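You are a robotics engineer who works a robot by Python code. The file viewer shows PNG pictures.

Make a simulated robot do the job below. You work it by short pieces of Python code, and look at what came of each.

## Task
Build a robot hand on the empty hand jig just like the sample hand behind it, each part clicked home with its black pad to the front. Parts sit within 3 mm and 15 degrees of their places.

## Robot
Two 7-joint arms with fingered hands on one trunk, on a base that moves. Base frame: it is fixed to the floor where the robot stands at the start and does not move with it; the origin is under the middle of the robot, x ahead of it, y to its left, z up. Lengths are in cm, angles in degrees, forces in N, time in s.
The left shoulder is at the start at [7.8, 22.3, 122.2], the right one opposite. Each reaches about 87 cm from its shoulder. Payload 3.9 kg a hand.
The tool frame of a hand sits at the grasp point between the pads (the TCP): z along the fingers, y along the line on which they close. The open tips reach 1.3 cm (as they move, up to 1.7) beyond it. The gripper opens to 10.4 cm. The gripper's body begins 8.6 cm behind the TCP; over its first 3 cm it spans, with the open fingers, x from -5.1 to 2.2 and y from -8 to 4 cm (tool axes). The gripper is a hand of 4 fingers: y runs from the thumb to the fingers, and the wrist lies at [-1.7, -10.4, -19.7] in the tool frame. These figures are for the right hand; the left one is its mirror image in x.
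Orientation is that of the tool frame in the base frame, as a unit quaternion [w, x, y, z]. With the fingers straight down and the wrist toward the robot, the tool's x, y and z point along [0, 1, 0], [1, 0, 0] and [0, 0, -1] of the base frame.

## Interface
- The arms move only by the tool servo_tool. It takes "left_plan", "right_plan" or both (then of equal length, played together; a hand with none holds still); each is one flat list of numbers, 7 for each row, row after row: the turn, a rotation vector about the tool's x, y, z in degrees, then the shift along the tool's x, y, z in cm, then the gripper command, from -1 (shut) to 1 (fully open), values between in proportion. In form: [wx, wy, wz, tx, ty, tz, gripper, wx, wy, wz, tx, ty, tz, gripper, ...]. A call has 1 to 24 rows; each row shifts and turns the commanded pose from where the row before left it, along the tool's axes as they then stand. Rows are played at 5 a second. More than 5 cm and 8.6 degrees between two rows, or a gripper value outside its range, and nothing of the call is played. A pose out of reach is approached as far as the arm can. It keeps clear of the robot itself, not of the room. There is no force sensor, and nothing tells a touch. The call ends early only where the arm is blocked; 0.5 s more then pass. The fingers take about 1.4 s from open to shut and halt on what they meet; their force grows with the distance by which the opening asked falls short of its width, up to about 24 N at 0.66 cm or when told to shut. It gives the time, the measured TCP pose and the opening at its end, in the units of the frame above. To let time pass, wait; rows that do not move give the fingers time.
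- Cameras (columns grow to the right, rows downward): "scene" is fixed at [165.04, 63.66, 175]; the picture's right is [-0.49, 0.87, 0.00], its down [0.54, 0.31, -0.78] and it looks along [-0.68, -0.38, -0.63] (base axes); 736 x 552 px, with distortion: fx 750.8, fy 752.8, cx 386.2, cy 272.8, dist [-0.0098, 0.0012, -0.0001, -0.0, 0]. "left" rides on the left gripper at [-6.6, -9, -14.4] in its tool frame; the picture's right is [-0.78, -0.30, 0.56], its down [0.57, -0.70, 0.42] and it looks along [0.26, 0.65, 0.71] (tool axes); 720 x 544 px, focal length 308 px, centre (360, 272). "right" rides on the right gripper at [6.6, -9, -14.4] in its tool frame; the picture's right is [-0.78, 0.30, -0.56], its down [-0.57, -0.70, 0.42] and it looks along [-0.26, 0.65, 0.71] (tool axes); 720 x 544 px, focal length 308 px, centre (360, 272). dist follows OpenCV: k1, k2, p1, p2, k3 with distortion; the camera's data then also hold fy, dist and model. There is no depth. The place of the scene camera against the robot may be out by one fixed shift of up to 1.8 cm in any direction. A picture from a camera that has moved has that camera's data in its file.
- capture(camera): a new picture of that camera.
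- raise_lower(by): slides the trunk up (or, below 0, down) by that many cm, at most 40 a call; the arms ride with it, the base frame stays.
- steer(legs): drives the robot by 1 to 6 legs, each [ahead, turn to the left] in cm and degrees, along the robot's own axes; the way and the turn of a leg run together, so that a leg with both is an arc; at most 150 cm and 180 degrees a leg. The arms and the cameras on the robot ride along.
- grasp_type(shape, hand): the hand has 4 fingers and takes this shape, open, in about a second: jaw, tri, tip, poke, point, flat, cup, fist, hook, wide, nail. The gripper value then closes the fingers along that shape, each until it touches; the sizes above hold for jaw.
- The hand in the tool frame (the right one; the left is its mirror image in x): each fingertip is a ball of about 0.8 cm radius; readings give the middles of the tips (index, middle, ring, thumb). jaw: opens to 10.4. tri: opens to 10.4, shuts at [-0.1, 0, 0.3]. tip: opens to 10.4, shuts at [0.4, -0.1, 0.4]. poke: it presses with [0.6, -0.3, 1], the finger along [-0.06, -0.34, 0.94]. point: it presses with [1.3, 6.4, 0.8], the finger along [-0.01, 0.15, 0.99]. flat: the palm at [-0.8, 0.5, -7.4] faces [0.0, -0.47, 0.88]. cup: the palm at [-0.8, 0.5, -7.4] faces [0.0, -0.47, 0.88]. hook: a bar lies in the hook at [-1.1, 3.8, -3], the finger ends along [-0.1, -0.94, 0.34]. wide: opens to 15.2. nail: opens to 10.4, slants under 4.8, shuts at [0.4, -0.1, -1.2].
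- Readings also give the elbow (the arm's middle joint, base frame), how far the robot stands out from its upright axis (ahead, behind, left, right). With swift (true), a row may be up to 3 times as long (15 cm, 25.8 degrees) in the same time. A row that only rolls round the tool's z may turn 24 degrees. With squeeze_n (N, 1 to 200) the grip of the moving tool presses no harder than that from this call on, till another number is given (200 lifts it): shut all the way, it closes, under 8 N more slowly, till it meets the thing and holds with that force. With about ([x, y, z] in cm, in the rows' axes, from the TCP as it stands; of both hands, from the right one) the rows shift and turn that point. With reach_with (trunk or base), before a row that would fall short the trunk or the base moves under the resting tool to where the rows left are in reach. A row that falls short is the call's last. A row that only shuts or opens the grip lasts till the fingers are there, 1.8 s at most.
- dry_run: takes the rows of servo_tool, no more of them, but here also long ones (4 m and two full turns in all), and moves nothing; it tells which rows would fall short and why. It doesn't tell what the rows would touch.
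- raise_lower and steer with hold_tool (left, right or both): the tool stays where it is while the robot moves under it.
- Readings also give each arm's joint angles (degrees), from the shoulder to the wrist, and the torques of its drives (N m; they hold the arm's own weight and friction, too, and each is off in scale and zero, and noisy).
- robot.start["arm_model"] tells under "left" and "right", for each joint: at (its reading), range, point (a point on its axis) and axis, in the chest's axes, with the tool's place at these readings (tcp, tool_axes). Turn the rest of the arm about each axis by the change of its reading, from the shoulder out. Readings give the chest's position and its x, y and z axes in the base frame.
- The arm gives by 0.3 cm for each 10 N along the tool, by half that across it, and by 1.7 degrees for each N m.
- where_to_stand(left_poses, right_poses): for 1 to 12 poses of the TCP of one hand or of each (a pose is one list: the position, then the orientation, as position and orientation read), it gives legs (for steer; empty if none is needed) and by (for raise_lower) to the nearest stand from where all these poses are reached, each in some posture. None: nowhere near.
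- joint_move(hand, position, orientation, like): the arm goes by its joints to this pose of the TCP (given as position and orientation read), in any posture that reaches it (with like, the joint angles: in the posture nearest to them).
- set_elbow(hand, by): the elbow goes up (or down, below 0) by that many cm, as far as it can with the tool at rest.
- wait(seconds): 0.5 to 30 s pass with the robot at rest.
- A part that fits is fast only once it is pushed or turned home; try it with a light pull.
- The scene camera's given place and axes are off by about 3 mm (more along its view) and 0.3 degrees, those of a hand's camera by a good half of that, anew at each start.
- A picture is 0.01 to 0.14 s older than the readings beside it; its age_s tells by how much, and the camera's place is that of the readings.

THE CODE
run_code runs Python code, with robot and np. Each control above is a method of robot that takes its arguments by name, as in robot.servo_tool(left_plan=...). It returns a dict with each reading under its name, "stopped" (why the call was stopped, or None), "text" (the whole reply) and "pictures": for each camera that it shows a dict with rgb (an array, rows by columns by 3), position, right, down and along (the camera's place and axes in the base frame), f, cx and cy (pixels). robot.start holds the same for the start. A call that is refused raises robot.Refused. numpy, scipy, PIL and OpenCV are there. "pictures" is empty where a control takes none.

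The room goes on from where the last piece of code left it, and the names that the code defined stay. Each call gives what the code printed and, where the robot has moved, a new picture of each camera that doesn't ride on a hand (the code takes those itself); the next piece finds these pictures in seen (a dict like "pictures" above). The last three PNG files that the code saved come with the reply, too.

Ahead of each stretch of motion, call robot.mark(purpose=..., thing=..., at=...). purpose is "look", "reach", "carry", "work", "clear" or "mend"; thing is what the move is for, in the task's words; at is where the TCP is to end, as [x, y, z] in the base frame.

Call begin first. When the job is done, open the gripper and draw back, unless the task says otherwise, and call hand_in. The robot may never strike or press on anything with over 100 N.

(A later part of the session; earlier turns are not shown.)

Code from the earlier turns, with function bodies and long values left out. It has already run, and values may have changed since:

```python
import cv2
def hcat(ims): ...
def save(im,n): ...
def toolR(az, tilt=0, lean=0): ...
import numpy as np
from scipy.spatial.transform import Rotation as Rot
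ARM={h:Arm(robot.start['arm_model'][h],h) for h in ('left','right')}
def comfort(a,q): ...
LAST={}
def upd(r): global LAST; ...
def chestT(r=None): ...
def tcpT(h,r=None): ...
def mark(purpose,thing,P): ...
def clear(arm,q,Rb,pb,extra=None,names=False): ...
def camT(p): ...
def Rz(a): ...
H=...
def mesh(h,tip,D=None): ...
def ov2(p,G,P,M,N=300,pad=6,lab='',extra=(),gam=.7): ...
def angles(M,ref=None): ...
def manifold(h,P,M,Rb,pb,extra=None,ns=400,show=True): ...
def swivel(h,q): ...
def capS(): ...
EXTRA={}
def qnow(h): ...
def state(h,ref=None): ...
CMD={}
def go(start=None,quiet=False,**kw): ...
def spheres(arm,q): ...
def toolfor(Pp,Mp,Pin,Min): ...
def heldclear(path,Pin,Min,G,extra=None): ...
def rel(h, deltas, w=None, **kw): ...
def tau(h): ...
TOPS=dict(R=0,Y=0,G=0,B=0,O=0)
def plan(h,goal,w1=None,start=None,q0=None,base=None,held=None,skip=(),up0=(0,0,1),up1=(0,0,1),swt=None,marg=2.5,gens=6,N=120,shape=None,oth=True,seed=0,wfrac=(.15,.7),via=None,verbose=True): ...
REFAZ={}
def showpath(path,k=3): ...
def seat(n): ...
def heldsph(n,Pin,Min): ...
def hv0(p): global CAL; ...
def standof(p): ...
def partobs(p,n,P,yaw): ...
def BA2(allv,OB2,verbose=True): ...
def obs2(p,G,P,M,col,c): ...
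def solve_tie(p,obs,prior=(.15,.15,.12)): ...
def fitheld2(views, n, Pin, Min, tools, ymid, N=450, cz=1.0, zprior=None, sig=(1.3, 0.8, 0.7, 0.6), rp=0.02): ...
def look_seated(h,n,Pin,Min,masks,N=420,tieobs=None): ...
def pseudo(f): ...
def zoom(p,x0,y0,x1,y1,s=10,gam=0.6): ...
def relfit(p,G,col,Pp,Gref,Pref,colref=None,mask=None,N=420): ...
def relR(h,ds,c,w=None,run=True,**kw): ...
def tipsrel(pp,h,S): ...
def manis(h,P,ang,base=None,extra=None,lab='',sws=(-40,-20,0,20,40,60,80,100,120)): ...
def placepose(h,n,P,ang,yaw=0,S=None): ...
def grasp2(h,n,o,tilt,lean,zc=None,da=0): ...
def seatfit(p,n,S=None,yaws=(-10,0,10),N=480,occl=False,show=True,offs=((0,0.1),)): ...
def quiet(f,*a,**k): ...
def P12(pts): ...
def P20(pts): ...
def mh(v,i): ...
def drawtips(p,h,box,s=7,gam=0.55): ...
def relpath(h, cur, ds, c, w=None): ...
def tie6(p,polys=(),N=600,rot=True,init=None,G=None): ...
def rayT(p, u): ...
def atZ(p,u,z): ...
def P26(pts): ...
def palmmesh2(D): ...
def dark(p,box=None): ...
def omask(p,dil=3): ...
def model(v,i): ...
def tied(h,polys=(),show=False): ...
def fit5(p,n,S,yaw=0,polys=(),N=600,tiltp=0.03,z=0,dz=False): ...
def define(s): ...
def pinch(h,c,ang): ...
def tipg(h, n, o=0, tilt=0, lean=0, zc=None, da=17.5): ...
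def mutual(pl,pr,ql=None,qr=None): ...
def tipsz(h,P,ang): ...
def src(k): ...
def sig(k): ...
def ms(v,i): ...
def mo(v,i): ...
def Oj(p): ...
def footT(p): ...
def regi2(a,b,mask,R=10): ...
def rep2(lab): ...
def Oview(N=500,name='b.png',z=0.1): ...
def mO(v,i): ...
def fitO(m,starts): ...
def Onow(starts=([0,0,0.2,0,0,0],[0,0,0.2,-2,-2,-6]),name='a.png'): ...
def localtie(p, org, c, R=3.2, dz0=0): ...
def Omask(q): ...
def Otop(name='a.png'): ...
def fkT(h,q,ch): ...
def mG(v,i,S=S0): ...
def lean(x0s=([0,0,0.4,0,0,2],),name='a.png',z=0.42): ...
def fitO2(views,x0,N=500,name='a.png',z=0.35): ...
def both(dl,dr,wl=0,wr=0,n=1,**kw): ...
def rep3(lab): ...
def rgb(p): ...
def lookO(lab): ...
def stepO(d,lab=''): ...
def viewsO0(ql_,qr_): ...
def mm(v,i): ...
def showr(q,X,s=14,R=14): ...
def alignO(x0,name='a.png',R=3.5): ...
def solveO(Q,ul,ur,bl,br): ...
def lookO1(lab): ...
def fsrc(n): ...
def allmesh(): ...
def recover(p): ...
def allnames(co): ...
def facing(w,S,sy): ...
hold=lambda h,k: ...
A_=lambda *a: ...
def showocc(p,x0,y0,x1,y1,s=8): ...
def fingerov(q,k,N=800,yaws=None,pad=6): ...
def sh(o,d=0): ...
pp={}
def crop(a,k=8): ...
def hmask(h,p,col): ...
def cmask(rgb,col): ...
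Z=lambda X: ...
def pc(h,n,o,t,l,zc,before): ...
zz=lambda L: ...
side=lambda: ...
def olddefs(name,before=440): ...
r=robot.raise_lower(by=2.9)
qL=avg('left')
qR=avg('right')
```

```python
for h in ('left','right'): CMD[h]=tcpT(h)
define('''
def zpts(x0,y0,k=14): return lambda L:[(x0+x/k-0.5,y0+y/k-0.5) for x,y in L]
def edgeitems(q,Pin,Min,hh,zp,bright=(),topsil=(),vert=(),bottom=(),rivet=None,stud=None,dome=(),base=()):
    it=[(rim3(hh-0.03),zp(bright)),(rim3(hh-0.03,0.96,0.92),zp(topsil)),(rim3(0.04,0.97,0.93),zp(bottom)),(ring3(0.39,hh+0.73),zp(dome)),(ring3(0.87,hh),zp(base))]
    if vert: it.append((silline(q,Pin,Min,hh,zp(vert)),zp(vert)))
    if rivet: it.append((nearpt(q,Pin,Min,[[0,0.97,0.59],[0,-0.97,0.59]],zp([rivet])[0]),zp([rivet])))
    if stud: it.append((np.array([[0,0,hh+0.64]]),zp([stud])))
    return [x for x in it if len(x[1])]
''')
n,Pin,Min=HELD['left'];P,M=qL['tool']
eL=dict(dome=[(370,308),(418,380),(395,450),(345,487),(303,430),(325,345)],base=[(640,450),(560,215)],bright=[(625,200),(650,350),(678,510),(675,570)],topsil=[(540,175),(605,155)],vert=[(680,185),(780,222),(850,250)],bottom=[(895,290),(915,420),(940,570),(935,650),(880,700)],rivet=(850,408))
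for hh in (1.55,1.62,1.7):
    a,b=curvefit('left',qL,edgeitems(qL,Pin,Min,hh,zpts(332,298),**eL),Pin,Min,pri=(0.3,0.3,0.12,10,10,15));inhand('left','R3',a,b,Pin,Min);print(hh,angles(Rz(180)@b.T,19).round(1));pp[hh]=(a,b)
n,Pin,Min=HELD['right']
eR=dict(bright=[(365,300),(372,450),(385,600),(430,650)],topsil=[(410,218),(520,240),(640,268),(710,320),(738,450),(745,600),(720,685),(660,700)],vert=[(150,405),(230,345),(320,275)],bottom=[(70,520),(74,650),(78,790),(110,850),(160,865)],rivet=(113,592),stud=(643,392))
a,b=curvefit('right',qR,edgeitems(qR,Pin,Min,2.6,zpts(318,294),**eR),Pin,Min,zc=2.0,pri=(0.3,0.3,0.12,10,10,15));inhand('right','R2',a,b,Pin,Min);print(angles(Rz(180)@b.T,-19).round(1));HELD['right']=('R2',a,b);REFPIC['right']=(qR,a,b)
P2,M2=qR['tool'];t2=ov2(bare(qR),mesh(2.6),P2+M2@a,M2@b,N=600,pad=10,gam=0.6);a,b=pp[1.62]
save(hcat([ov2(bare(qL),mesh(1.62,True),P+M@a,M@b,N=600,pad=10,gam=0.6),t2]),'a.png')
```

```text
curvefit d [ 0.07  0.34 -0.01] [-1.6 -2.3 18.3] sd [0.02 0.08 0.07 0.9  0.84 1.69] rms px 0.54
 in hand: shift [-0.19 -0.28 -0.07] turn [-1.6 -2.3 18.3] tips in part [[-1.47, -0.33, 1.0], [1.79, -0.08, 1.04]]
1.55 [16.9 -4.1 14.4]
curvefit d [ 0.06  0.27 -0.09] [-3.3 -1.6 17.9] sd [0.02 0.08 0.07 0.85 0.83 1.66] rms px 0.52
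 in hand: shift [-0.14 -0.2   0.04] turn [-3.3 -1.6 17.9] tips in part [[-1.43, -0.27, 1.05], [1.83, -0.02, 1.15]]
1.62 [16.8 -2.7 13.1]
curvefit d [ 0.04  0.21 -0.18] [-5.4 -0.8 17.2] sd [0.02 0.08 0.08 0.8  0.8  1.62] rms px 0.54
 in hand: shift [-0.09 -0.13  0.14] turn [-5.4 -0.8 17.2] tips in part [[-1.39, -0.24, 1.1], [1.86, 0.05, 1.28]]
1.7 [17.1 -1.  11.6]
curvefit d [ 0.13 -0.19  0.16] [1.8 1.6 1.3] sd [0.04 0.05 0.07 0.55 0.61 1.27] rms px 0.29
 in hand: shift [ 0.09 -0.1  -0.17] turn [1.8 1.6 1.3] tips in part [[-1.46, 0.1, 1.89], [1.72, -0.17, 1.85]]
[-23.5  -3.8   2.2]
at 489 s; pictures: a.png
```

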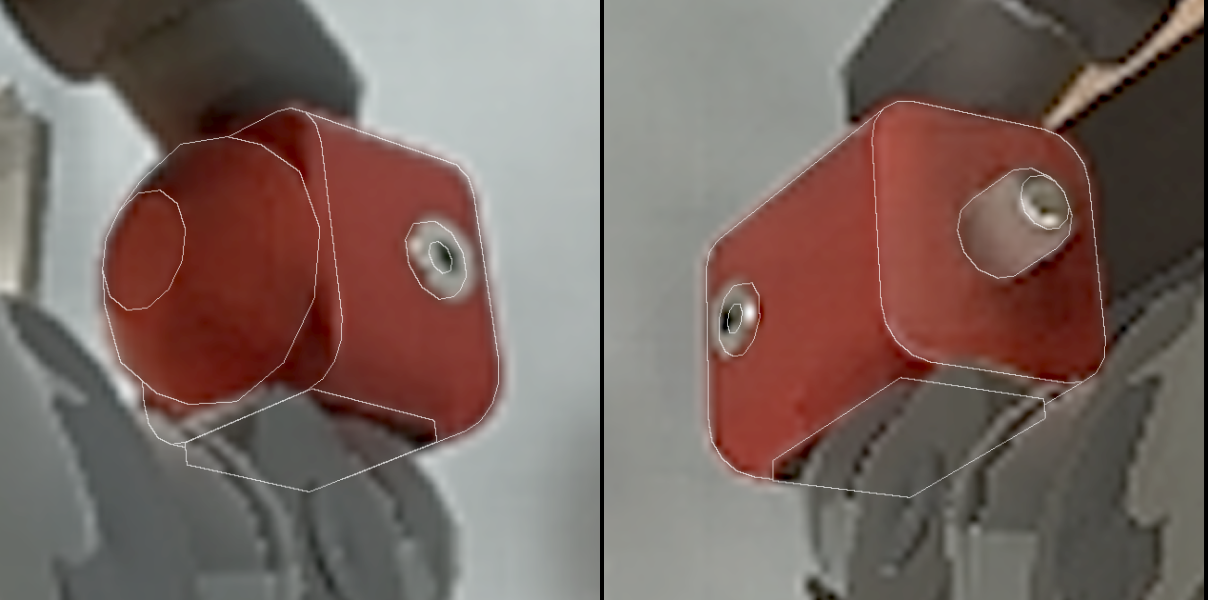

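```python
H['R3']=1.62;TOPS['B']+=1.43-H['B3'];H['B3']=1.43;a,b=pp[1.62];HELD['left']=('R3',a,b);REFPIC['left']=(qL,a,b)
u=pixT(qL,seat('R2'))[0];print(u,camT(qL).round(1));A_img=qL['rgb'].copy();cv2.circle(A_img,(int(u[0]),int(u[1])),12,(0,255,0),1);save(A_img,'a.png')
REFAZ.update(left=208,right=-133);placeclr('right',-19)
pR=carryplan('right',hover=3.6,azref=-19,oth=False,swt=130,gens=10,N=200);print(rowclr('right',pR,skip=('R2',)))
n,Pin,Min=HELD['right'];Pt,Mt=toolfor(seat(n),Rz(180),Pin,Min)
simcheck('right',qnow('right'),pR+[(Pt+[0,0,2],Mt,0),(Pt,Mt,0)],chestT(),(*tcpT('right'),2.),skip=('R2',),held=HELD['right']);print(heldclear(pR,Pin,Min,mesh(2.6)))
```

```text
[ 96.72 265.15] [ 25.5  91.1 101.1]
right R2 [  8.1  34.  104. ] [-23.5  -3.8   2.2] [0.32, 0.35]
plan right 16 rows cost 23.3 {'err': 0.01, 'arm': 2.7, 'hand': 0.1, 'handmin': 1.1, 'comfort': 12.0, 'sw': 112.0, 'len': 22.0} [  92.   16. -120.  128. -135.   93.  -13.]
   from [-133.   -3.    2.] to [-23.  -4.   2.]
(5,43,92|-122,-3,3) > (4,43,93|-107,-3,4) > (4,43,94|-92,-3,5) > (4,43,96|-77,-3,6) > (4,42,98|-61,-3,7) > (4,40,101|-46,-3,7) > (6,37,105|-31,-4,6) > (8,34,108|-23,-4,2)
[2.6, 2.7, 2.9, 2.7, 2.5, 2.3, 2.2, 2.2, 2.2, 2.2, 2.3, 2.6, 2.7, 2.5, 2.2, 2.0]
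 right 18 rows err 0.01 comfort 12.0 end [  88.   13. -123.  122. -138.   91.  -12.] sw 112.0 arm {'tubes': 5.5, 'built': 2.6, 'self': 3.4} hand {'built': 0.32} held {'table': 3.7, 'built': 0.0}
{'table': 3.7, 'built': 0.9}
at 489 s; pictures: a.png
```

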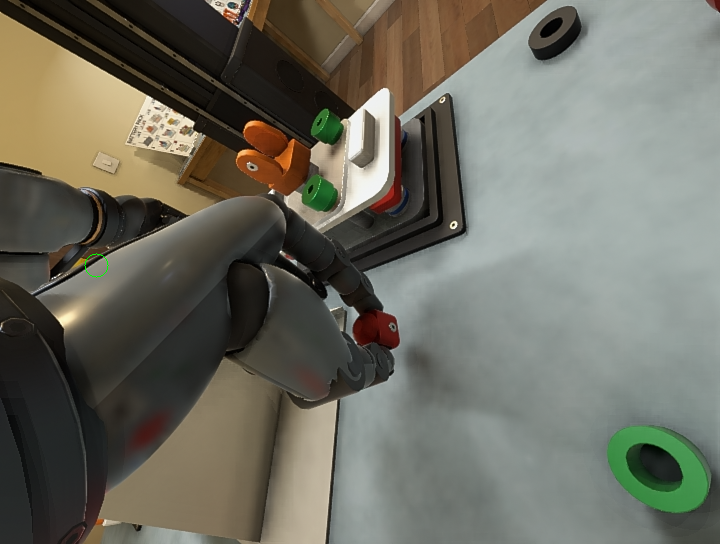

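```python
k=len(pR);pR2=[(P+np.array([-0.9,0.2,0.4])*np.sin(np.pi*((i+1)/k)**1.8),M,w) for i,(P,M,w) in enumerate(pR)]
simcheck('right',qnow('right'),pR2,chestT(),(*tcpT('right'),2.),skip=('R2',),held=HELD['right'])
cs=camT(capS());print(cs.round(1));nL,PinL,MinL=HELD['left']
def los(h,q,X):
    Rb,pb=chestT();C,r=spheres(ARM[h],q[None]);C=pb+C[0]@Rb.T;d=(cs-X)/np.linalg.norm(cs-X);v=C-X;return round(float((np.linalg.norm(v-(v@d)[:,None]*d,axis=1)-r).min()),1)
for up,az in (((4,60,104),25),((2,64,104),30),((12,62,104),30),((6,56,102),40)):
    p=plan('left',(np.array(up,float),np.array([az,-3.,12.])),w1=2,start=(*state('left',208)[:2],2.0),held=heldsph(nL,PinL,MinL),skip=('R3',),oth=False,verbose=False,gens=7,swt=105,marg=3.0);p=[(P_,M_,0) for P_,M_,w in p]
    qs=simcheck('left',qnow('left'),p,chestT(),(*tcpT('left'),2.),skip=('R3',),held=HELD['left']);mutual(*pad2(p,pR2));pp[up]=p;print('  sight',los('left',qs[-1],seat('R2')+[0,0,2]))
```

```text
right 16 rows err 0.01 comfort 11.0 end [  92.   16. -120.  128. -135.   92.  -13.] sw 112.0 arm {'tubes': 5.5, 'built': 2.6, 'self': 3.4} hand {'built': 1.99} held {'table': 3.7, 'built': 0.9}
[ 14.6 145.9 175.5]
 left 24 rows err 0.01 comfort 13.0 end [  79.   28. -129.  131. -143.   98.  -21.] sw 102.0 arm {'card': 2.9} hand {} held {'table': 4.4, 'card': 4.7, 'foot': 3.1}
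arms apart: min -2.8 at row 21 end -1.6
  sight 4.7
 left 24 rows err 0.01 comfort 10.0 end [  77.   33. -133.  134. -146.   98.  -16.] sw 100.0 arm {'card': 2.9, 'self': 5.8} hand {} held {'table': 3.8, 'card': 4.5, 'foot': 2.9}
arms apart: min -0.3 at row 19 end 1.9
  sight 5.5
 left 24 rows err 0.01 comfort 17.0 end [  75.   49. -118.  127. -147.   92.  -41.] sw 110.0 arm {'card': 4.0} hand {} held {'table': 4.2, 'card': 4.4, 'foot': 4.4}
arms apart: min 4.2 at row 23 end 4.2
  sight -0.4
 left 23 rows err 0.01 comfort 18.0 end [  76.   25. -121.  118. -130.   96.  -19.] sw 101.0 arm {'card': 2.9} hand {} held {'table': 4.3, 'card': 3.8, 'foot': 3.8}
arms apart: min -4.4 at row 20 end -4.3
  sight 2.7
at 489 s; pictures: none, as the robot has not moved
```

```python
for up,az in (((6,74,104),35),((8,72,106),45),((10,78,102),40),((4,72,104),60),((10,70,104),80)):
    p=plan('left',(np.array(up,float),np.array([az,-3.,12.])),w1=2,start=(*state('left',208)[:2],2.0),held=heldsph(nL,PinL,MinL),skip=('R3',),oth=False,verbose=False,gens=6,swt=105,marg=3.0);p=[(P_,M_,0) for P_,M_,w in p]
    qs=simcheck('left',qnow('left'),p,chestT(),(*tcpT('left'),2.),skip=('R3',),held=HELD['left']);mutual(*pad2(p,pR2));pp[up]=p;print('  sight',los('left',qs[-1],seat('R2')+[0,0,2]))
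```

```text
left 23 rows err 0.01 comfort 1.0 end [  76.   68. -136.  137. -163.   85.  -36.] sw 145.0 arm {'card': 3.1, 'foot': 5.6} hand {} held {'table': 3.1, 'card': 5.9, 'foot': 2.9}
arms apart: min 12.6 at row 20 end 12.7
  sight 2.3
 left 22 rows err 0.01 comfort 7.0 end [  65.   75. -114.  137. -154.   92.  -44.] sw 114.0 arm {'card': 5.6} hand {} held {'table': 4.4, 'card': 5.8, 'foot': 3.5}
arms apart: min 11.8 at row 19 end 11.8
  sight 0.4
 left 23 rows err 0.01 comfort 4.0 end [  77.   72. -134.  127. -160.   76.  -40.] sw 148.0 arm {'card': 2.9, 'foot': 4.3} hand {} held {'table': 3.1, 'card': 6.0, 'foot': 2.8}
arms apart: min 17.8 at row 19 end 18.0
  sight -2.2
 left 20 rows err 0.02 comfort 11.0 end [  61.   69. -114.  133. -147.   95.  -28.] sw 110.0 arm {'card': 5.5} hand {} held {'table': 4.4, 'card': 5.9, 'foot': 3.0}
arms apart: min 10.5 at row 19 end 10.5
  sight 0.0
 left 18 rows err 0.01 comfort 22.0 end [  65.   64. -107.  118. -125.   93.  -24.] sw 109.0 arm {'card': 5.4} hand {} held {'table': 4.5, 'card': 5.5, 'foot': 3.3}
arms apart: min 11.0 at row 17 end 11.0
  sight -2.8
at 489 s; pictures: none, as the robot has not moved
```

```python
pL=plan('left',(np.array([3.5,70,104.]),np.array([52,-3.,12.])),w1=2,start=(*state('left',208)[:2],2.0),held=heldsph(nL,PinL,MinL),skip=('R3',),oth=False,gens=8,swt=105,marg=3.0);pL=[(P_,M_,0) for P_,M_,w in pL]
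qs=simcheck('left',qnow('left'),pL,chestT(),(*tcpT('left'),2.),skip=('R3',),held=HELD['left']);a_,b_=pad2(pL,pR2);d=mutual(a_,b_);print('  sight',los('left',qs[-1],seat('R2')+[0,0,2]));showpath(pL,2)
if d.min()>5.5 and comfort(ARM['left'],qs).min()>4 and dry2(left=a_,right=b_):
    mark('carry',label('R2'),pR2[-1][0]);go(left=a_,right=b_);REFAZ.update(left=52,right=-23)
    cur=locate('right',use=(0,1));q=avg('right');save(zoom(q,318,294,390,358,s=14,gam=0.6),'c.png')
```

```text
plan left 21 rows cost 29.0 {'err': 0.01, 'arm': 4.1, 'hand': 0.12, 'handmin': 3.04, 'comfort': 10.0, 'sw': 110.0, 'len': 27.0} [  68.   60. -123.  134. -147.   96.  -24.]
 left 21 rows err 0.02 comfort 10.0 end [  68.   60. -123.  134. -147.   96.  -24.] sw 110.0 arm {'card': 4.0} hand {} held {'table': 4.0, 'card': 5.8, 'foot': 2.9}
arms apart: min 7.8 at row 20 end 7.8
  sight 1.1
(21,78,91|-156,-2,13) > (20,78,94|-171,-2,13) > (18,77,96|173,-2,13) > (16,76,98|157,-2,13) > (15,75,99|141,-1,13) > (13,75,101|125,-1,13) > (11,74,101|109,-1,13) > (9,73,102|93,-2,12) > (7,72,103|77,-2,12) > (5,70,104|61,-3,12) > (4,70,104|52,-3,12)
dry: every row is in reach |  | 
left P[  3.32  69.98 104.16] ang[51.8 -3.  12.3] w1.36 sw110 q[  68.   60. -123.  134. -147.   95.  -24.] zc148.6 {} err[-0.18 -0.02  0.16] [ 0.1  0.2 -0.2]
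right P[  8.39  33.85 107.62] ang[-23.3  -3.3   2.4] w1.43 sw108 q[  89.   19. -118.  128. -138.   94.  -16.] zc148.6 {'built': 5.6, 'self': 3.6} err[ 0.3  -0.15 -0.  ] [0.3 0.5 0.2]
track R2 [[-1.0, -1.8], [-1.4, -1.0]] -> [-0.06 -0.07 -0.  ] [ 0.6  0.6 -2. ] foot moved [-0.08 -0.06 -0.  ]
Traceback (most recent call last):
  File "code527", line 5, in <module>
    cur=locate('right',use=(0,1));q=avg('right');save(zoom(q,318,294,390,358,s=14,gam=0.6),'c.png')
UnboundLocalError: cannot access local variable 'x' where it is not associated with a value
at 494 s; pictures: scene
```

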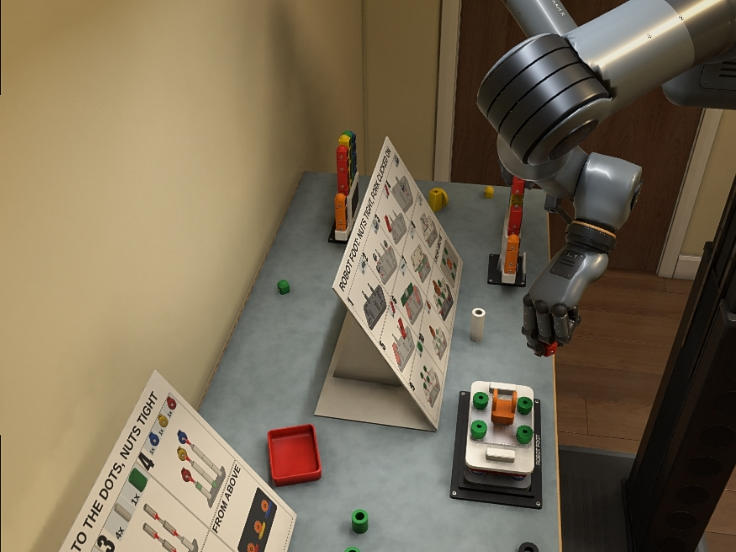

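```python
print(fsrc('tieall'))
q=avg('right');save(q['rgb'],'a.png');save(zoom(q,280,290,390,380,s=10,gam=0.6),'c.png')
```

```text
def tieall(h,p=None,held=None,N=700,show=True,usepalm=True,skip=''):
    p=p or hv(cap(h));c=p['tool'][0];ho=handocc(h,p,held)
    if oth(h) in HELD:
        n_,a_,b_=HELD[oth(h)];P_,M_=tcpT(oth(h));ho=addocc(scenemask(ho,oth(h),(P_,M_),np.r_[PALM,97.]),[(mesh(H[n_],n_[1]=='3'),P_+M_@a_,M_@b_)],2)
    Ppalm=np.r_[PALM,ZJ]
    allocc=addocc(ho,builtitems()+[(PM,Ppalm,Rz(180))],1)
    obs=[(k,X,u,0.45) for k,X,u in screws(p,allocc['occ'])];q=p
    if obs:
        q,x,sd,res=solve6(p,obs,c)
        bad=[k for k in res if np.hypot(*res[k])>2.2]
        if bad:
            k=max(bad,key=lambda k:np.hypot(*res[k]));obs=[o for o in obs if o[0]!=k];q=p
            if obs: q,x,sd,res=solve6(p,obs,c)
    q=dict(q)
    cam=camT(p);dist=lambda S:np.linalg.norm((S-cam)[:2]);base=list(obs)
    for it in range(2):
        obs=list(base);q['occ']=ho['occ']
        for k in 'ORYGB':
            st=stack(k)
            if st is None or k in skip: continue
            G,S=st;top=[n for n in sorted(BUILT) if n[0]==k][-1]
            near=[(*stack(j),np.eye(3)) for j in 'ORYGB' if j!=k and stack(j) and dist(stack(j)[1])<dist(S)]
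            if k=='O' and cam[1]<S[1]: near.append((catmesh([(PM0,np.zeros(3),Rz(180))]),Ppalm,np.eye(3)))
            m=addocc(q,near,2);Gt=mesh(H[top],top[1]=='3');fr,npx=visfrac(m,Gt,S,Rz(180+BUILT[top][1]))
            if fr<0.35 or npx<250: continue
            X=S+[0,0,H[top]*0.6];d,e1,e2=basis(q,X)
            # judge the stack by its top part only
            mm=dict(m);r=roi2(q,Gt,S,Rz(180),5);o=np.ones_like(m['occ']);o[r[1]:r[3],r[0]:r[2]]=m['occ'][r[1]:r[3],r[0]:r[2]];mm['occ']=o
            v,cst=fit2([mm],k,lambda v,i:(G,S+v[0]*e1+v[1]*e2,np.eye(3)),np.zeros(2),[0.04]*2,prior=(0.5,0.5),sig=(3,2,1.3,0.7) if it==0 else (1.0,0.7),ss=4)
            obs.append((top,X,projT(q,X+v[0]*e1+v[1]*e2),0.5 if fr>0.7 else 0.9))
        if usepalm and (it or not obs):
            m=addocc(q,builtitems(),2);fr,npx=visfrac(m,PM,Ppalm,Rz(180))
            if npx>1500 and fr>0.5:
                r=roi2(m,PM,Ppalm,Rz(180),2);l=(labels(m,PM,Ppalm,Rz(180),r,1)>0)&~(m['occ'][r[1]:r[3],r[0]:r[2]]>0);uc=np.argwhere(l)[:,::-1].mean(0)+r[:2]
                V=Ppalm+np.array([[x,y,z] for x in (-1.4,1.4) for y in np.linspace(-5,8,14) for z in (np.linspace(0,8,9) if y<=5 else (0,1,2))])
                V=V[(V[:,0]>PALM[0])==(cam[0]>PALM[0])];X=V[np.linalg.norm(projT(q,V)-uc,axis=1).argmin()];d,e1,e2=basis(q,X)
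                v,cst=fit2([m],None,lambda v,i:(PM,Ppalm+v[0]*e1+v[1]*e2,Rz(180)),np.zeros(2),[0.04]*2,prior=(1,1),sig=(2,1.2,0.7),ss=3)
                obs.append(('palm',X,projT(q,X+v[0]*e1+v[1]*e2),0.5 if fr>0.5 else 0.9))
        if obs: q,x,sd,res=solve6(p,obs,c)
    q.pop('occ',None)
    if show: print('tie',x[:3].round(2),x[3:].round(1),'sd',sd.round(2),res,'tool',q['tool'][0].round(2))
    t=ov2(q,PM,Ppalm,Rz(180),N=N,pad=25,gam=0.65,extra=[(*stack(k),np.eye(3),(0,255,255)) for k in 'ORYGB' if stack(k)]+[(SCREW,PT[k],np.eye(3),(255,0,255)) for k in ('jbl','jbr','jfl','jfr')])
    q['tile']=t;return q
at 494 s; pictures: a.png, c.png
```

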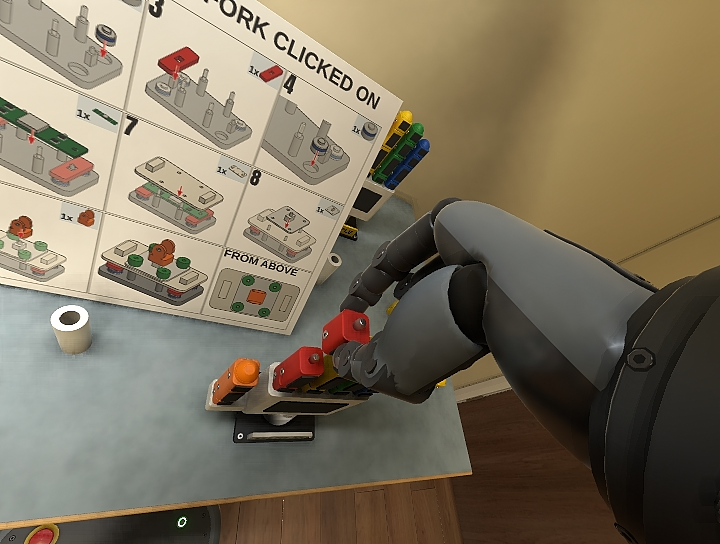

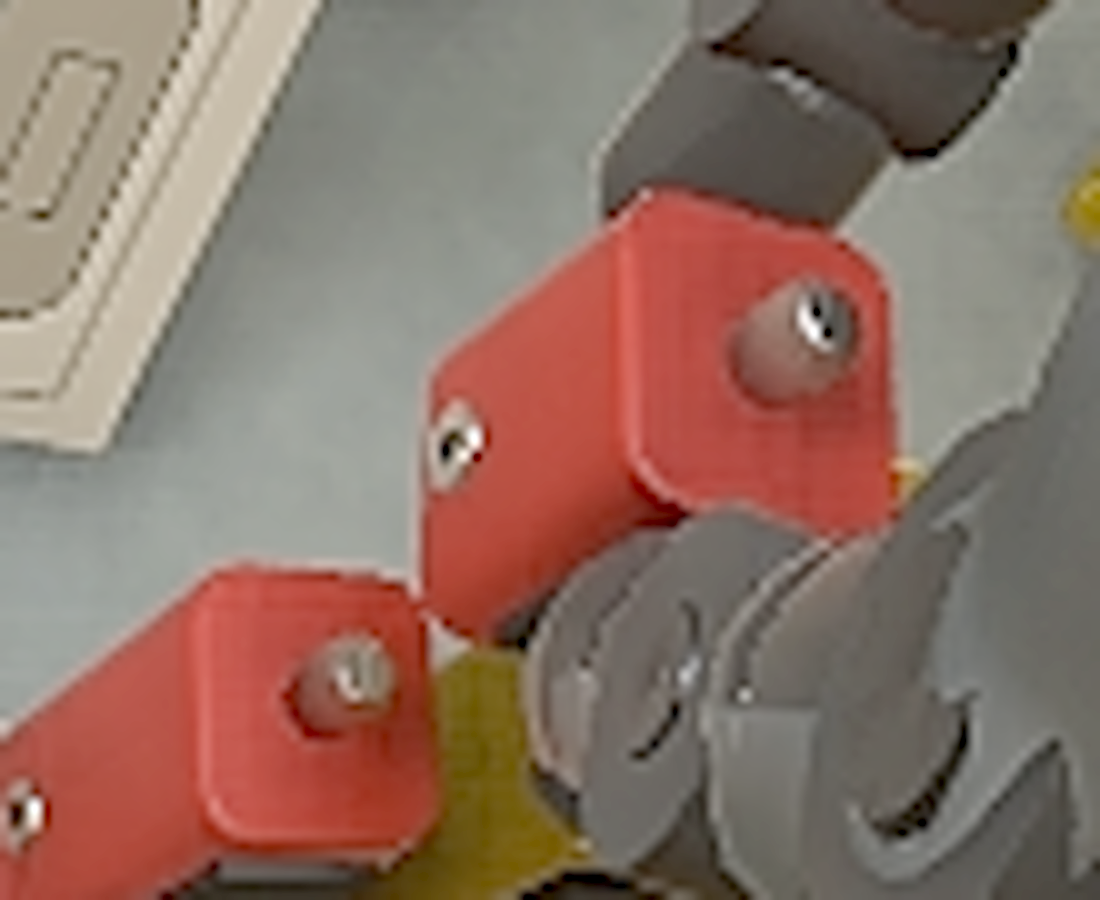

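```python
define(fsrc('tieall').replace("if oth(h) in HELD:","if oth(h) in HELD and np.linalg.norm(tcpT(oth(h))[0][:2]-PALM)<15:"))
n,Pin,Min=HELD['right'];zp=zpts(280,290,10)
eR=dict(bright=[(623,260),(627,380),(635,465),(670,500)],topsil=[(660,185),(740,205),(830,232),(878,270),(895,380),(900,480),(880,530),(850,540)],vert=[(470,335),(540,283),(600,232)],bottom=[(424,400),(418,500),(422,590),(450,630),(485,642)],rivet=(452,446),stud=(826,315))
a,b=curvefit('right',q,edgeitems(q,Pin,Min,2.6,zp,**eR),Pin,Min,zc=2.0,pri=(0.15,0.15,0.08,5,5,5));inhand('right','R2',a,b,Pin,Min);HELD['right']=('R2',a,b);REFPIC['right']=(q,a,b)
eP=dict(bright=[(197,620),(203,720),(208,810),(240,840),(320,847)],topsil=[(240,565),(320,567),(400,582),(438,780),(430,825)],vert=[(60,700),(130,643),(190,592)],rivet=(20,815),stud=(362,670))
f,r,(c_,R_)=relfit('right',q,'R1',lambda A,B:edgeitems(q,A,B,3.8,zp,**eP),3.6)
P,M=q['tool'];save(ov2(bare(q),mesh(2.6),P+M@a,M@b,N=800,pad=45,gam=0.6,extra=[(mesh(3.8),c_,R_,(0,255,255))]),'c.png')
cur=locate('right',use=())
```

```text
curvefit d [ 0.04 -0.01  0.01] [ 0.6  0.4 -0.9] sd [0.03 0.03 0.06 0.52 0.57 1.16] rms px 0.32
 in hand: shift [-0.02 -0.02 -0.01] turn [ 0.6  0.4 -0.9] tips in part [[-1.45, 0.12, 1.85], [1.8, -0.08, 1.87]]
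curvefit d [0.07 0.08 0.18] [ 0.2 -0.  -0.1] sd [0.05 0.07 0.15 0.49 0.47 1.33] rms px 0.4
foot against the top [ 0.3  -0.03  3.32] | at z [(3.5, [0.24, 0.05]), (3.6, [0.2, 0.1]), (3.7, [0.17, 0.15])]
tie [ 0.05  0.12 -0.  ] [-0.  0.  0.] sd [0.1  0.08 0.21] {'jfl': [0.1, 0.0], 'O3': [-0.1, -0.0]} tool [  8.35  33.93 107.51]
 foot [0.29 0.   3.5 ] rot [-0.8 -0.6 -2.6]
at 494 s; pictures: c.png, a.png
```

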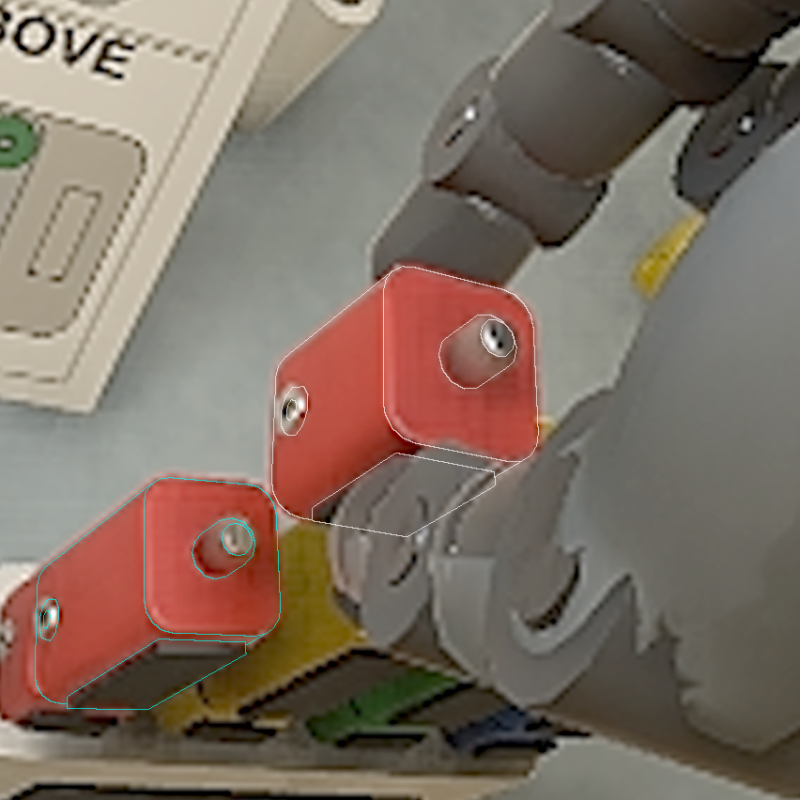

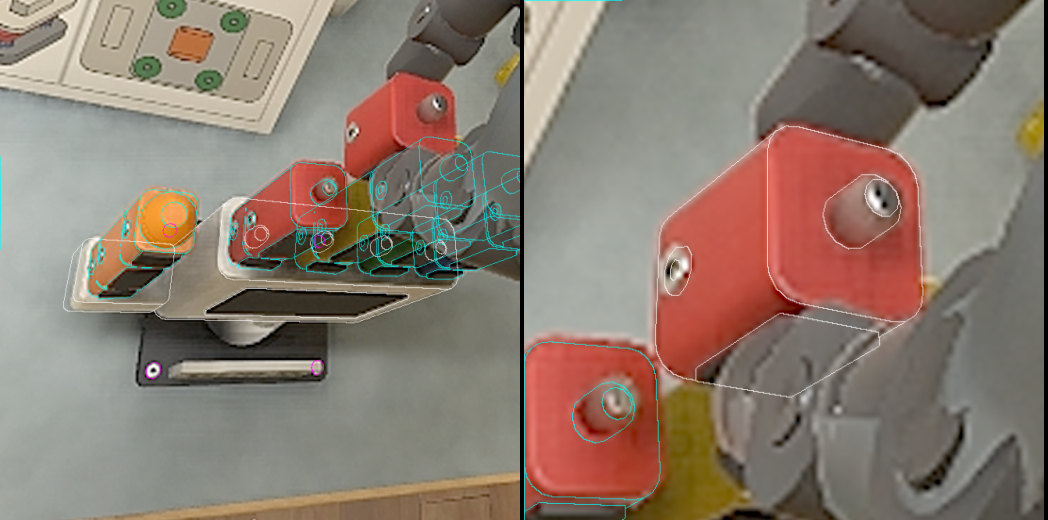

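```python
placeclr('right',-19)
pR=overpath('right',cur,z=0.95,dxy=(0.03,-0.02))
simcheck('right',qnow('right'),pR,chestT(),(*cur,2.),skip=('R2',),held=HELD['right'])
if dry2(right=pR):
    go(start={'right':cur},right=pR,quiet=True)
    cur=locate('right',use=(0,1));q=avg('right');save(zoom(q,300,294,390,374,s=12,gam=0.6),'c.png')
```

```text
right R2 [  8.1  33.9 104. ] [-20.7  -2.5   2.9] [0.3, 0.26]
 right 4 rows err 0.0 comfort 16.0 end [  87.   18. -122.  126. -142.   91.  -16.] sw 109.0 arm {'built': 3.8, 'self': 4.2} hand {'built': 0.76} held {'built': 0.6}
dry: every row is in reach | 
track R2 [[-0.0, -0.6], [-0.1, -0.1]] -> [-0.02 -0.    0.  ] [ 0.1  0.4 -1. ] foot moved [-0.03 -0.    0.  ]
tie [ 0.05  0.1  -0.06] [-0.1 -0.1  0. ] sd [0.1  0.07 0.21] {'jfl': [0.1, -0.1], 'O3': [-0.1, 0.1]} tool [  8.1   33.65 104.98]
 foot [ 0.06 -0.25  0.97] rot [-0.5 -1.  -1.3]
at 496 s; pictures: scene, a.png, c.png
```

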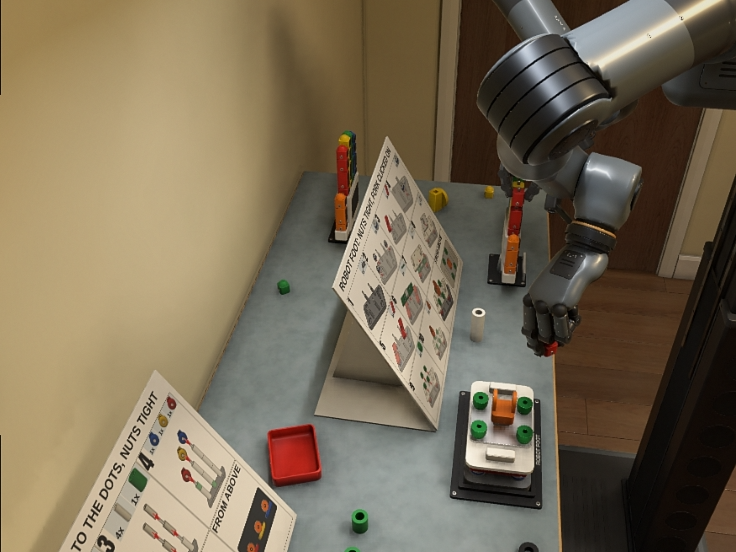

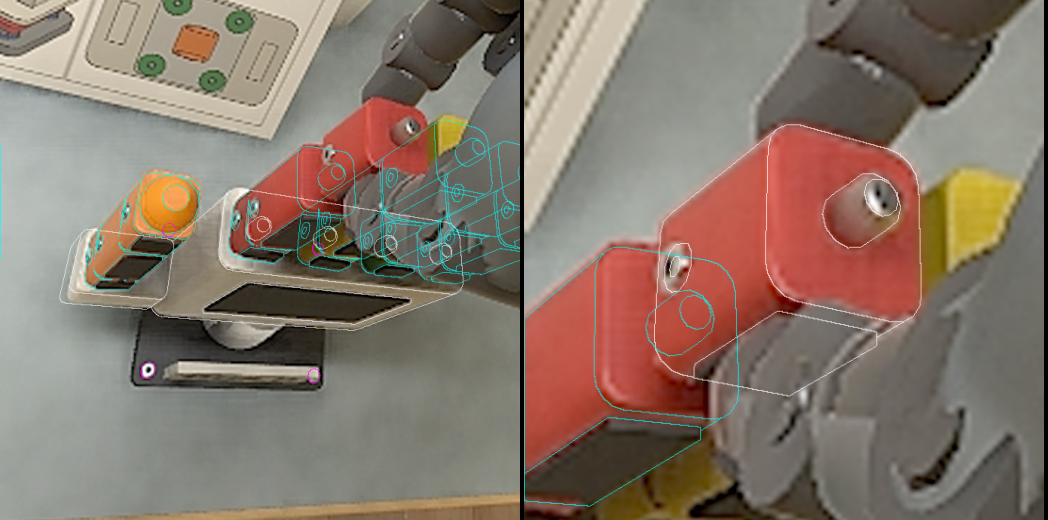

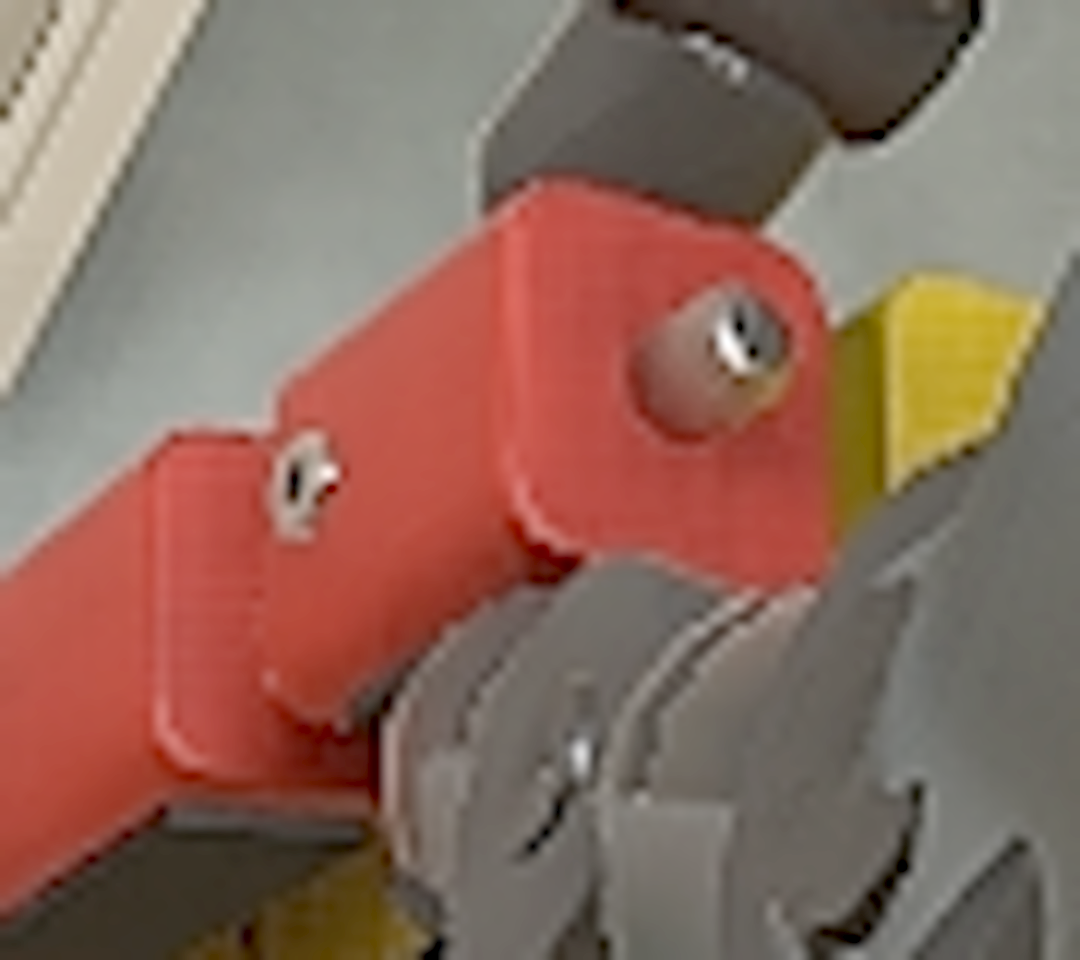

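```python
zp=zpts(300,294,12)
eP=dict(bright=[(165,480),(163,600),(162,720),(185,760),(260,785)],topsil=[(200,428),(250,431)],vert=[(30,555),(90,503),(145,458)])
f,r,(c_,R_)=relfit('right',q,'R1',lambda A,B:edgeitems(q,A,B,3.8,zp,**eP),0.9)
print(pixT(q,BUILT['Y2'][0]+[0,0.89,2.87]),zp([(897,400)]))
```

```text
curvefit d [0.11 0.08 0.3 ] [-0.2  0.4 -0.1] sd [0.08 0.08 0.18 0.64 0.63 1.54] rms px 0.29
foot against the top [ 0.1  -0.26  0.73] | at z [(0.8, [0.08, -0.23]), (0.9, [0.03, -0.18]), (1.0, [-0.01, -0.13])]
[[370.76 331.02]] [(374.25, 326.8333333333333)]
at 496 s; pictures: none, as the robot has not moved
```

```python
F=enter('right',(0.04,-0.19,0.88),zend=0.38);print(F)
cur=locate('right',use=(0,1));q=avg('right');save(zoom(q,300,294,390,374,s=12,gam=0.6),'c.png')
```

```text
enter F [-1.7  1.2 -2.7] tcp [-0.01  0.41 -0.42] w 1.47 [-0.05, -1.77, 0.3]
[-1.68  1.17 -2.73]
track R2 [[1.3, -0.5], [-0.7, -0.4]] -> [-0.03  0.04  0.01] [ 3.6  0.7 -1.7] foot moved [-0.05  0.14  0.01]
tie [0.06 0.17 0.31] [0.  0.  2.5] sd [0.14 0.08 0.31] {'jfl': [-1.0, 0.7], 'jfr': [0.6, -4.1], 'O3': [0.1, -0.0]} tool [  8.09  34.14 104.99]
 foot [0.06 0.11 0.98] rot [-3.9 -1.4  0.3]
at 497 s; pictures: scene, a.png, c.png
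```

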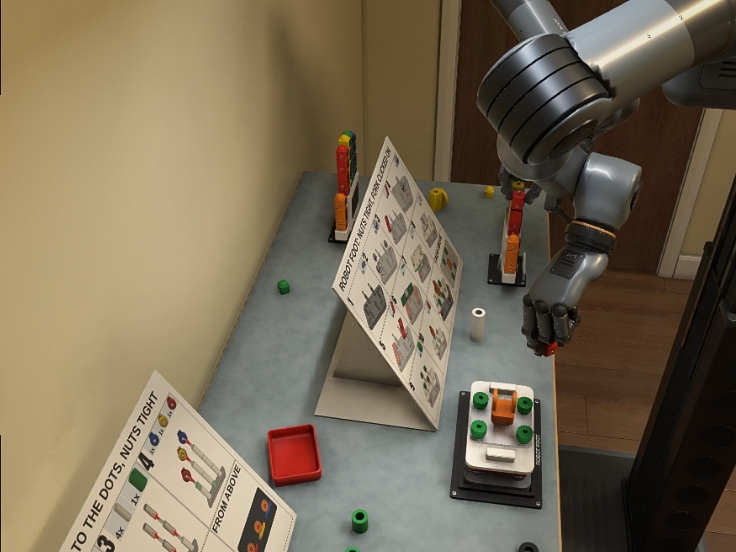

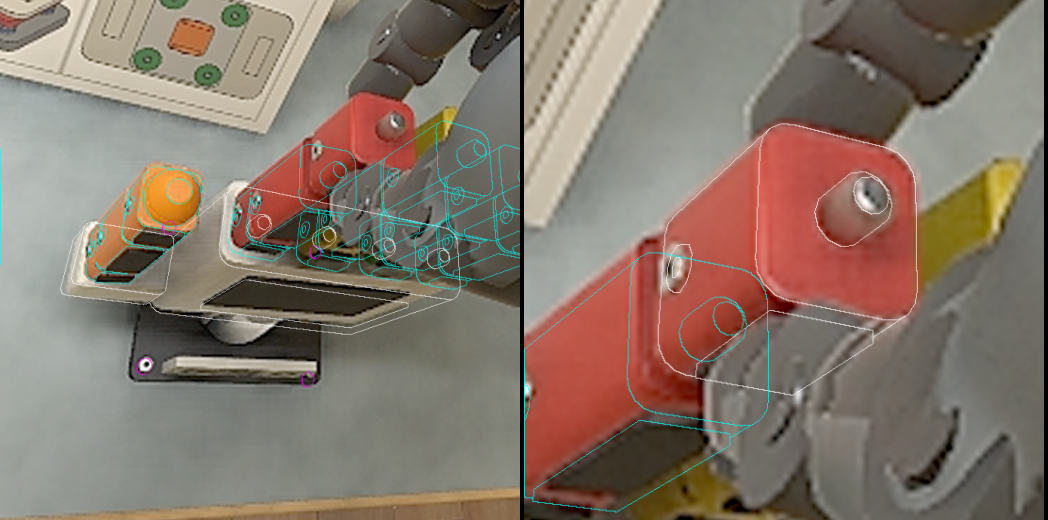

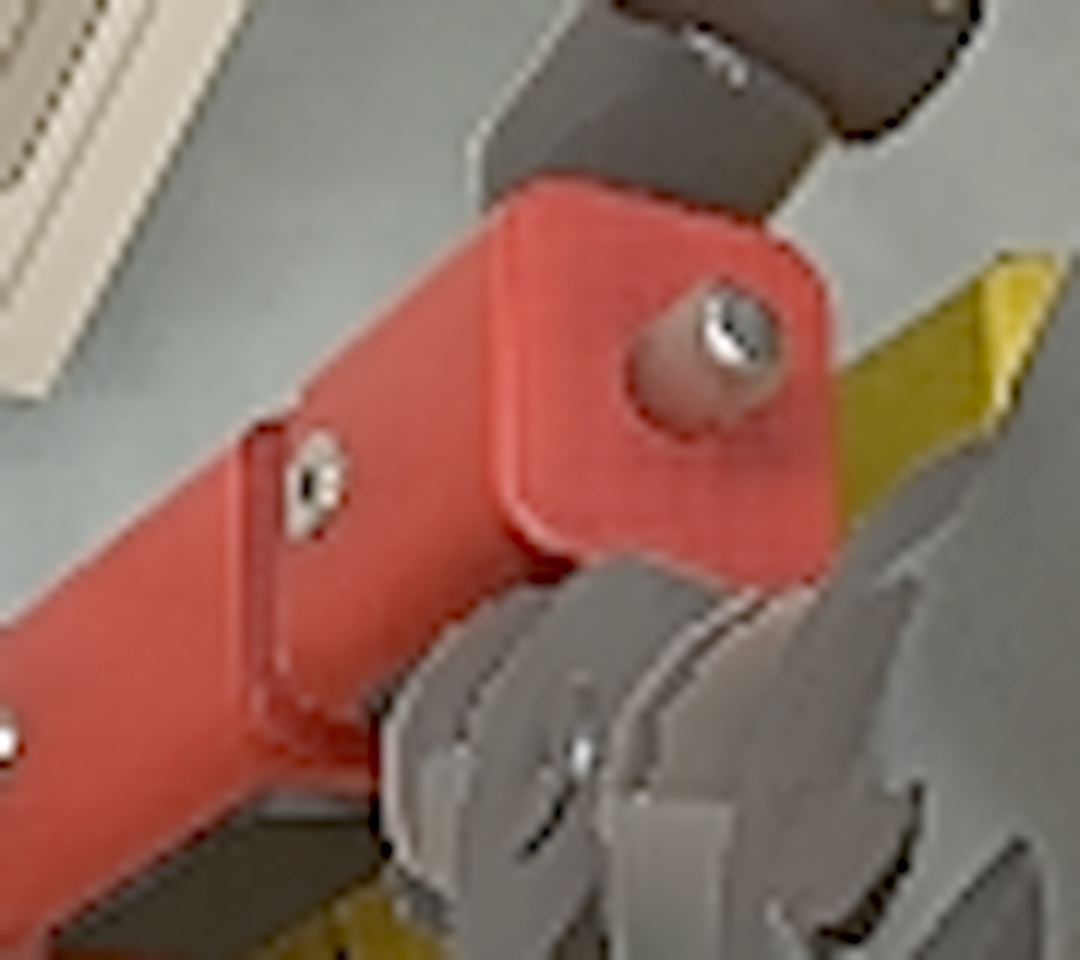

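```python
n,Pin,Min=HELD['right']
eR=dict(bright=[(505,260),(503,400),(510,500),(545,545)],topsil=[(555,174),(660,195),(765,228),(820,290),(836,420),(838,530),(810,585)],vert=[(340,345),(410,280),(480,218)],bottom=[(278,560),(276,660),(305,712),(340,728)],rivet=(312,484),stud=(735,328))
a,b=curvefit('right',q,edgeitems(q,Pin,Min,2.6,zp,**eR),Pin,Min,zc=2.0,pri=(0.1,0.1,0.04,5,5,5));inhand('right','R2',a,b,Pin,Min);HELD['right']=('R2',a,b);P,M=q['tool'];print('rot',Rot.from_matrix(M@b@Rz(180).T).as_rotvec(degrees=True).round(1))
eP=dict(bright=[(245,470),(246,600),(250,700),(285,750),(340,768)],topsil=[(275,420)],vert=[(40,600),(130,525),(215,460)])
f,r,(c_,R_)=relfit('right',q,'R1',lambda A,B:edgeitems(q,A,B,3.8,zp,**eP),0.45)
save(ov2(bare(q),mesh(2.6),P+M@a,M@b,N=800,pad=25,gam=0.6,extra=[(mesh(3.8),c_,R_,(0,255,255))]),'c.png')
```

```text
curvefit d [ 0.01 -0.03  0.01] [-1.1 -0.8  1.7] sd [0.02 0.02 0.04 0.55 0.61 1.21] rms px 0.28
 in hand: shift [ 0.05 -0.06 -0.01] turn [-1.1 -0.8  1.7] tips in part [[-1.44, 0.12, 1.84], [1.9, -0.21, 1.76]]
rot [-2.9 -0.6 -0.5]
curvefit d [0.04 0.07 0.11] [-0.2  0.2  0.6] sd [0.08 0.09 0.19 0.62 0.6  1.54] rms px 0.19
foot against the top [0.01 0.06 0.56] | at z [(0.35, [0.1, -0.05]), (0.45, [0.06, 0.0]), (0.55, [0.01, 0.06])]
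at 497 s; pictures: c.png
```

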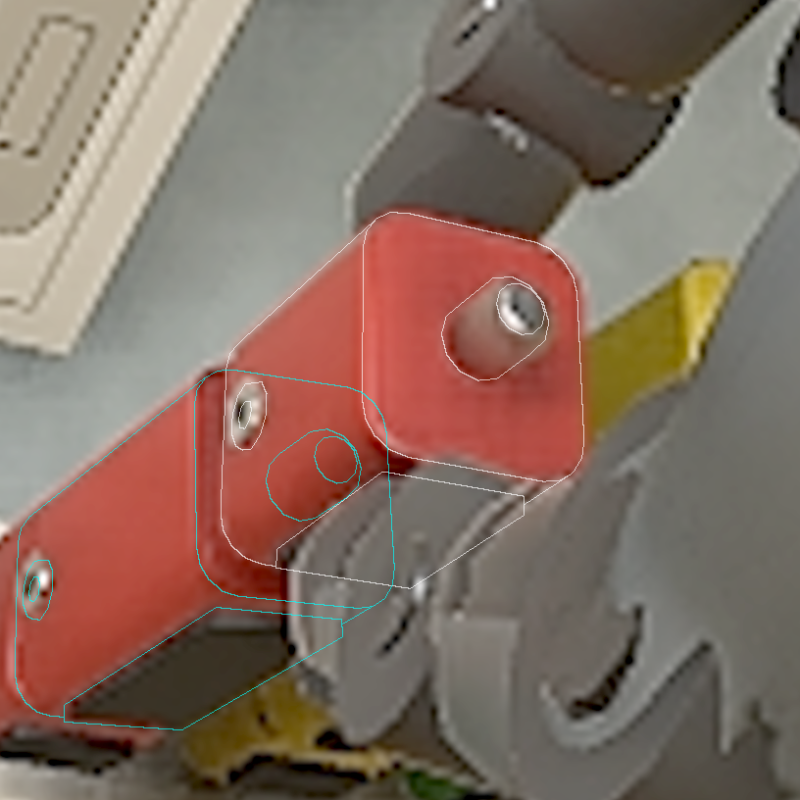

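```python
mark('work',label('R2'),tcpT('right')[0]+[0,-0.14,-0.5])
rel('right',[(0,-0.12,0.0),(0,-0.14,-0.1),(0,-0.14,-0.22)]);seam('right','R2','press')
q=avg('right');save(zoom(q,300,294,390,374,s=10,gam=0.6),'c.png')
```

```text
press F [-1.9  0.8 -0.1] tcp [-0.04  0.2  -0.66] w 1.47 [-0.05, -1.77, 0.3]
at 498 s; pictures: scene, c.png
```

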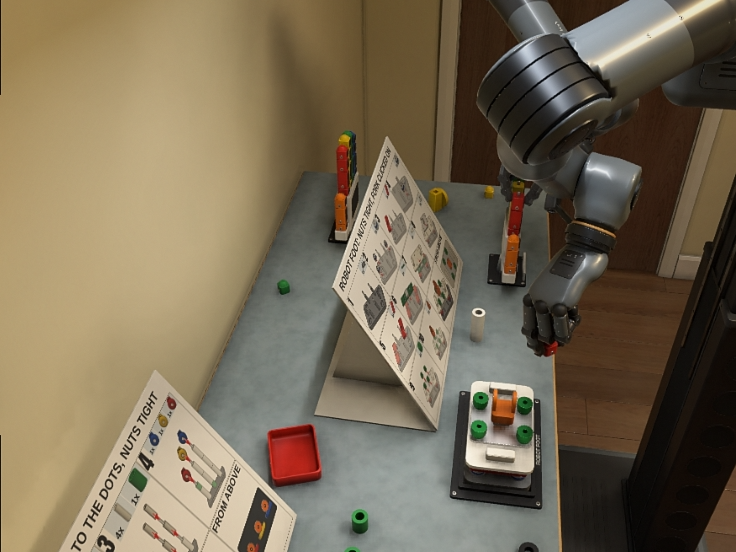

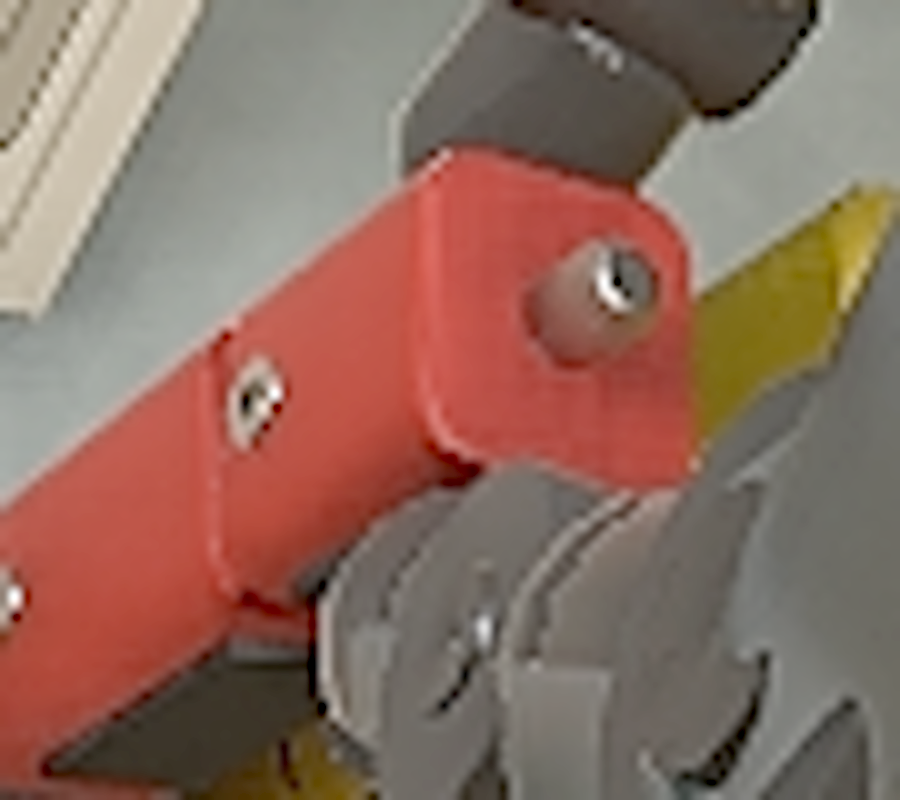

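```python
F=home('right',0.18,k=22,dxy=(0.03,0.0));print(F)
save(hcat(TILES[-4:]),'b.png')
```

```text
press F [-2.5  1.3 -6.9] tcp [-0.06  0.28 -0.93] w 1.48 [0.0, -1.65, 0.27]
more F [-2.   2.3 -9.6] tcp [-0.05  0.3  -0.95] w 1.47 [0.03, -1.68, 0.31]
[-1.98  2.32 -9.56]
at 499 s; pictures: scene, b.png
```

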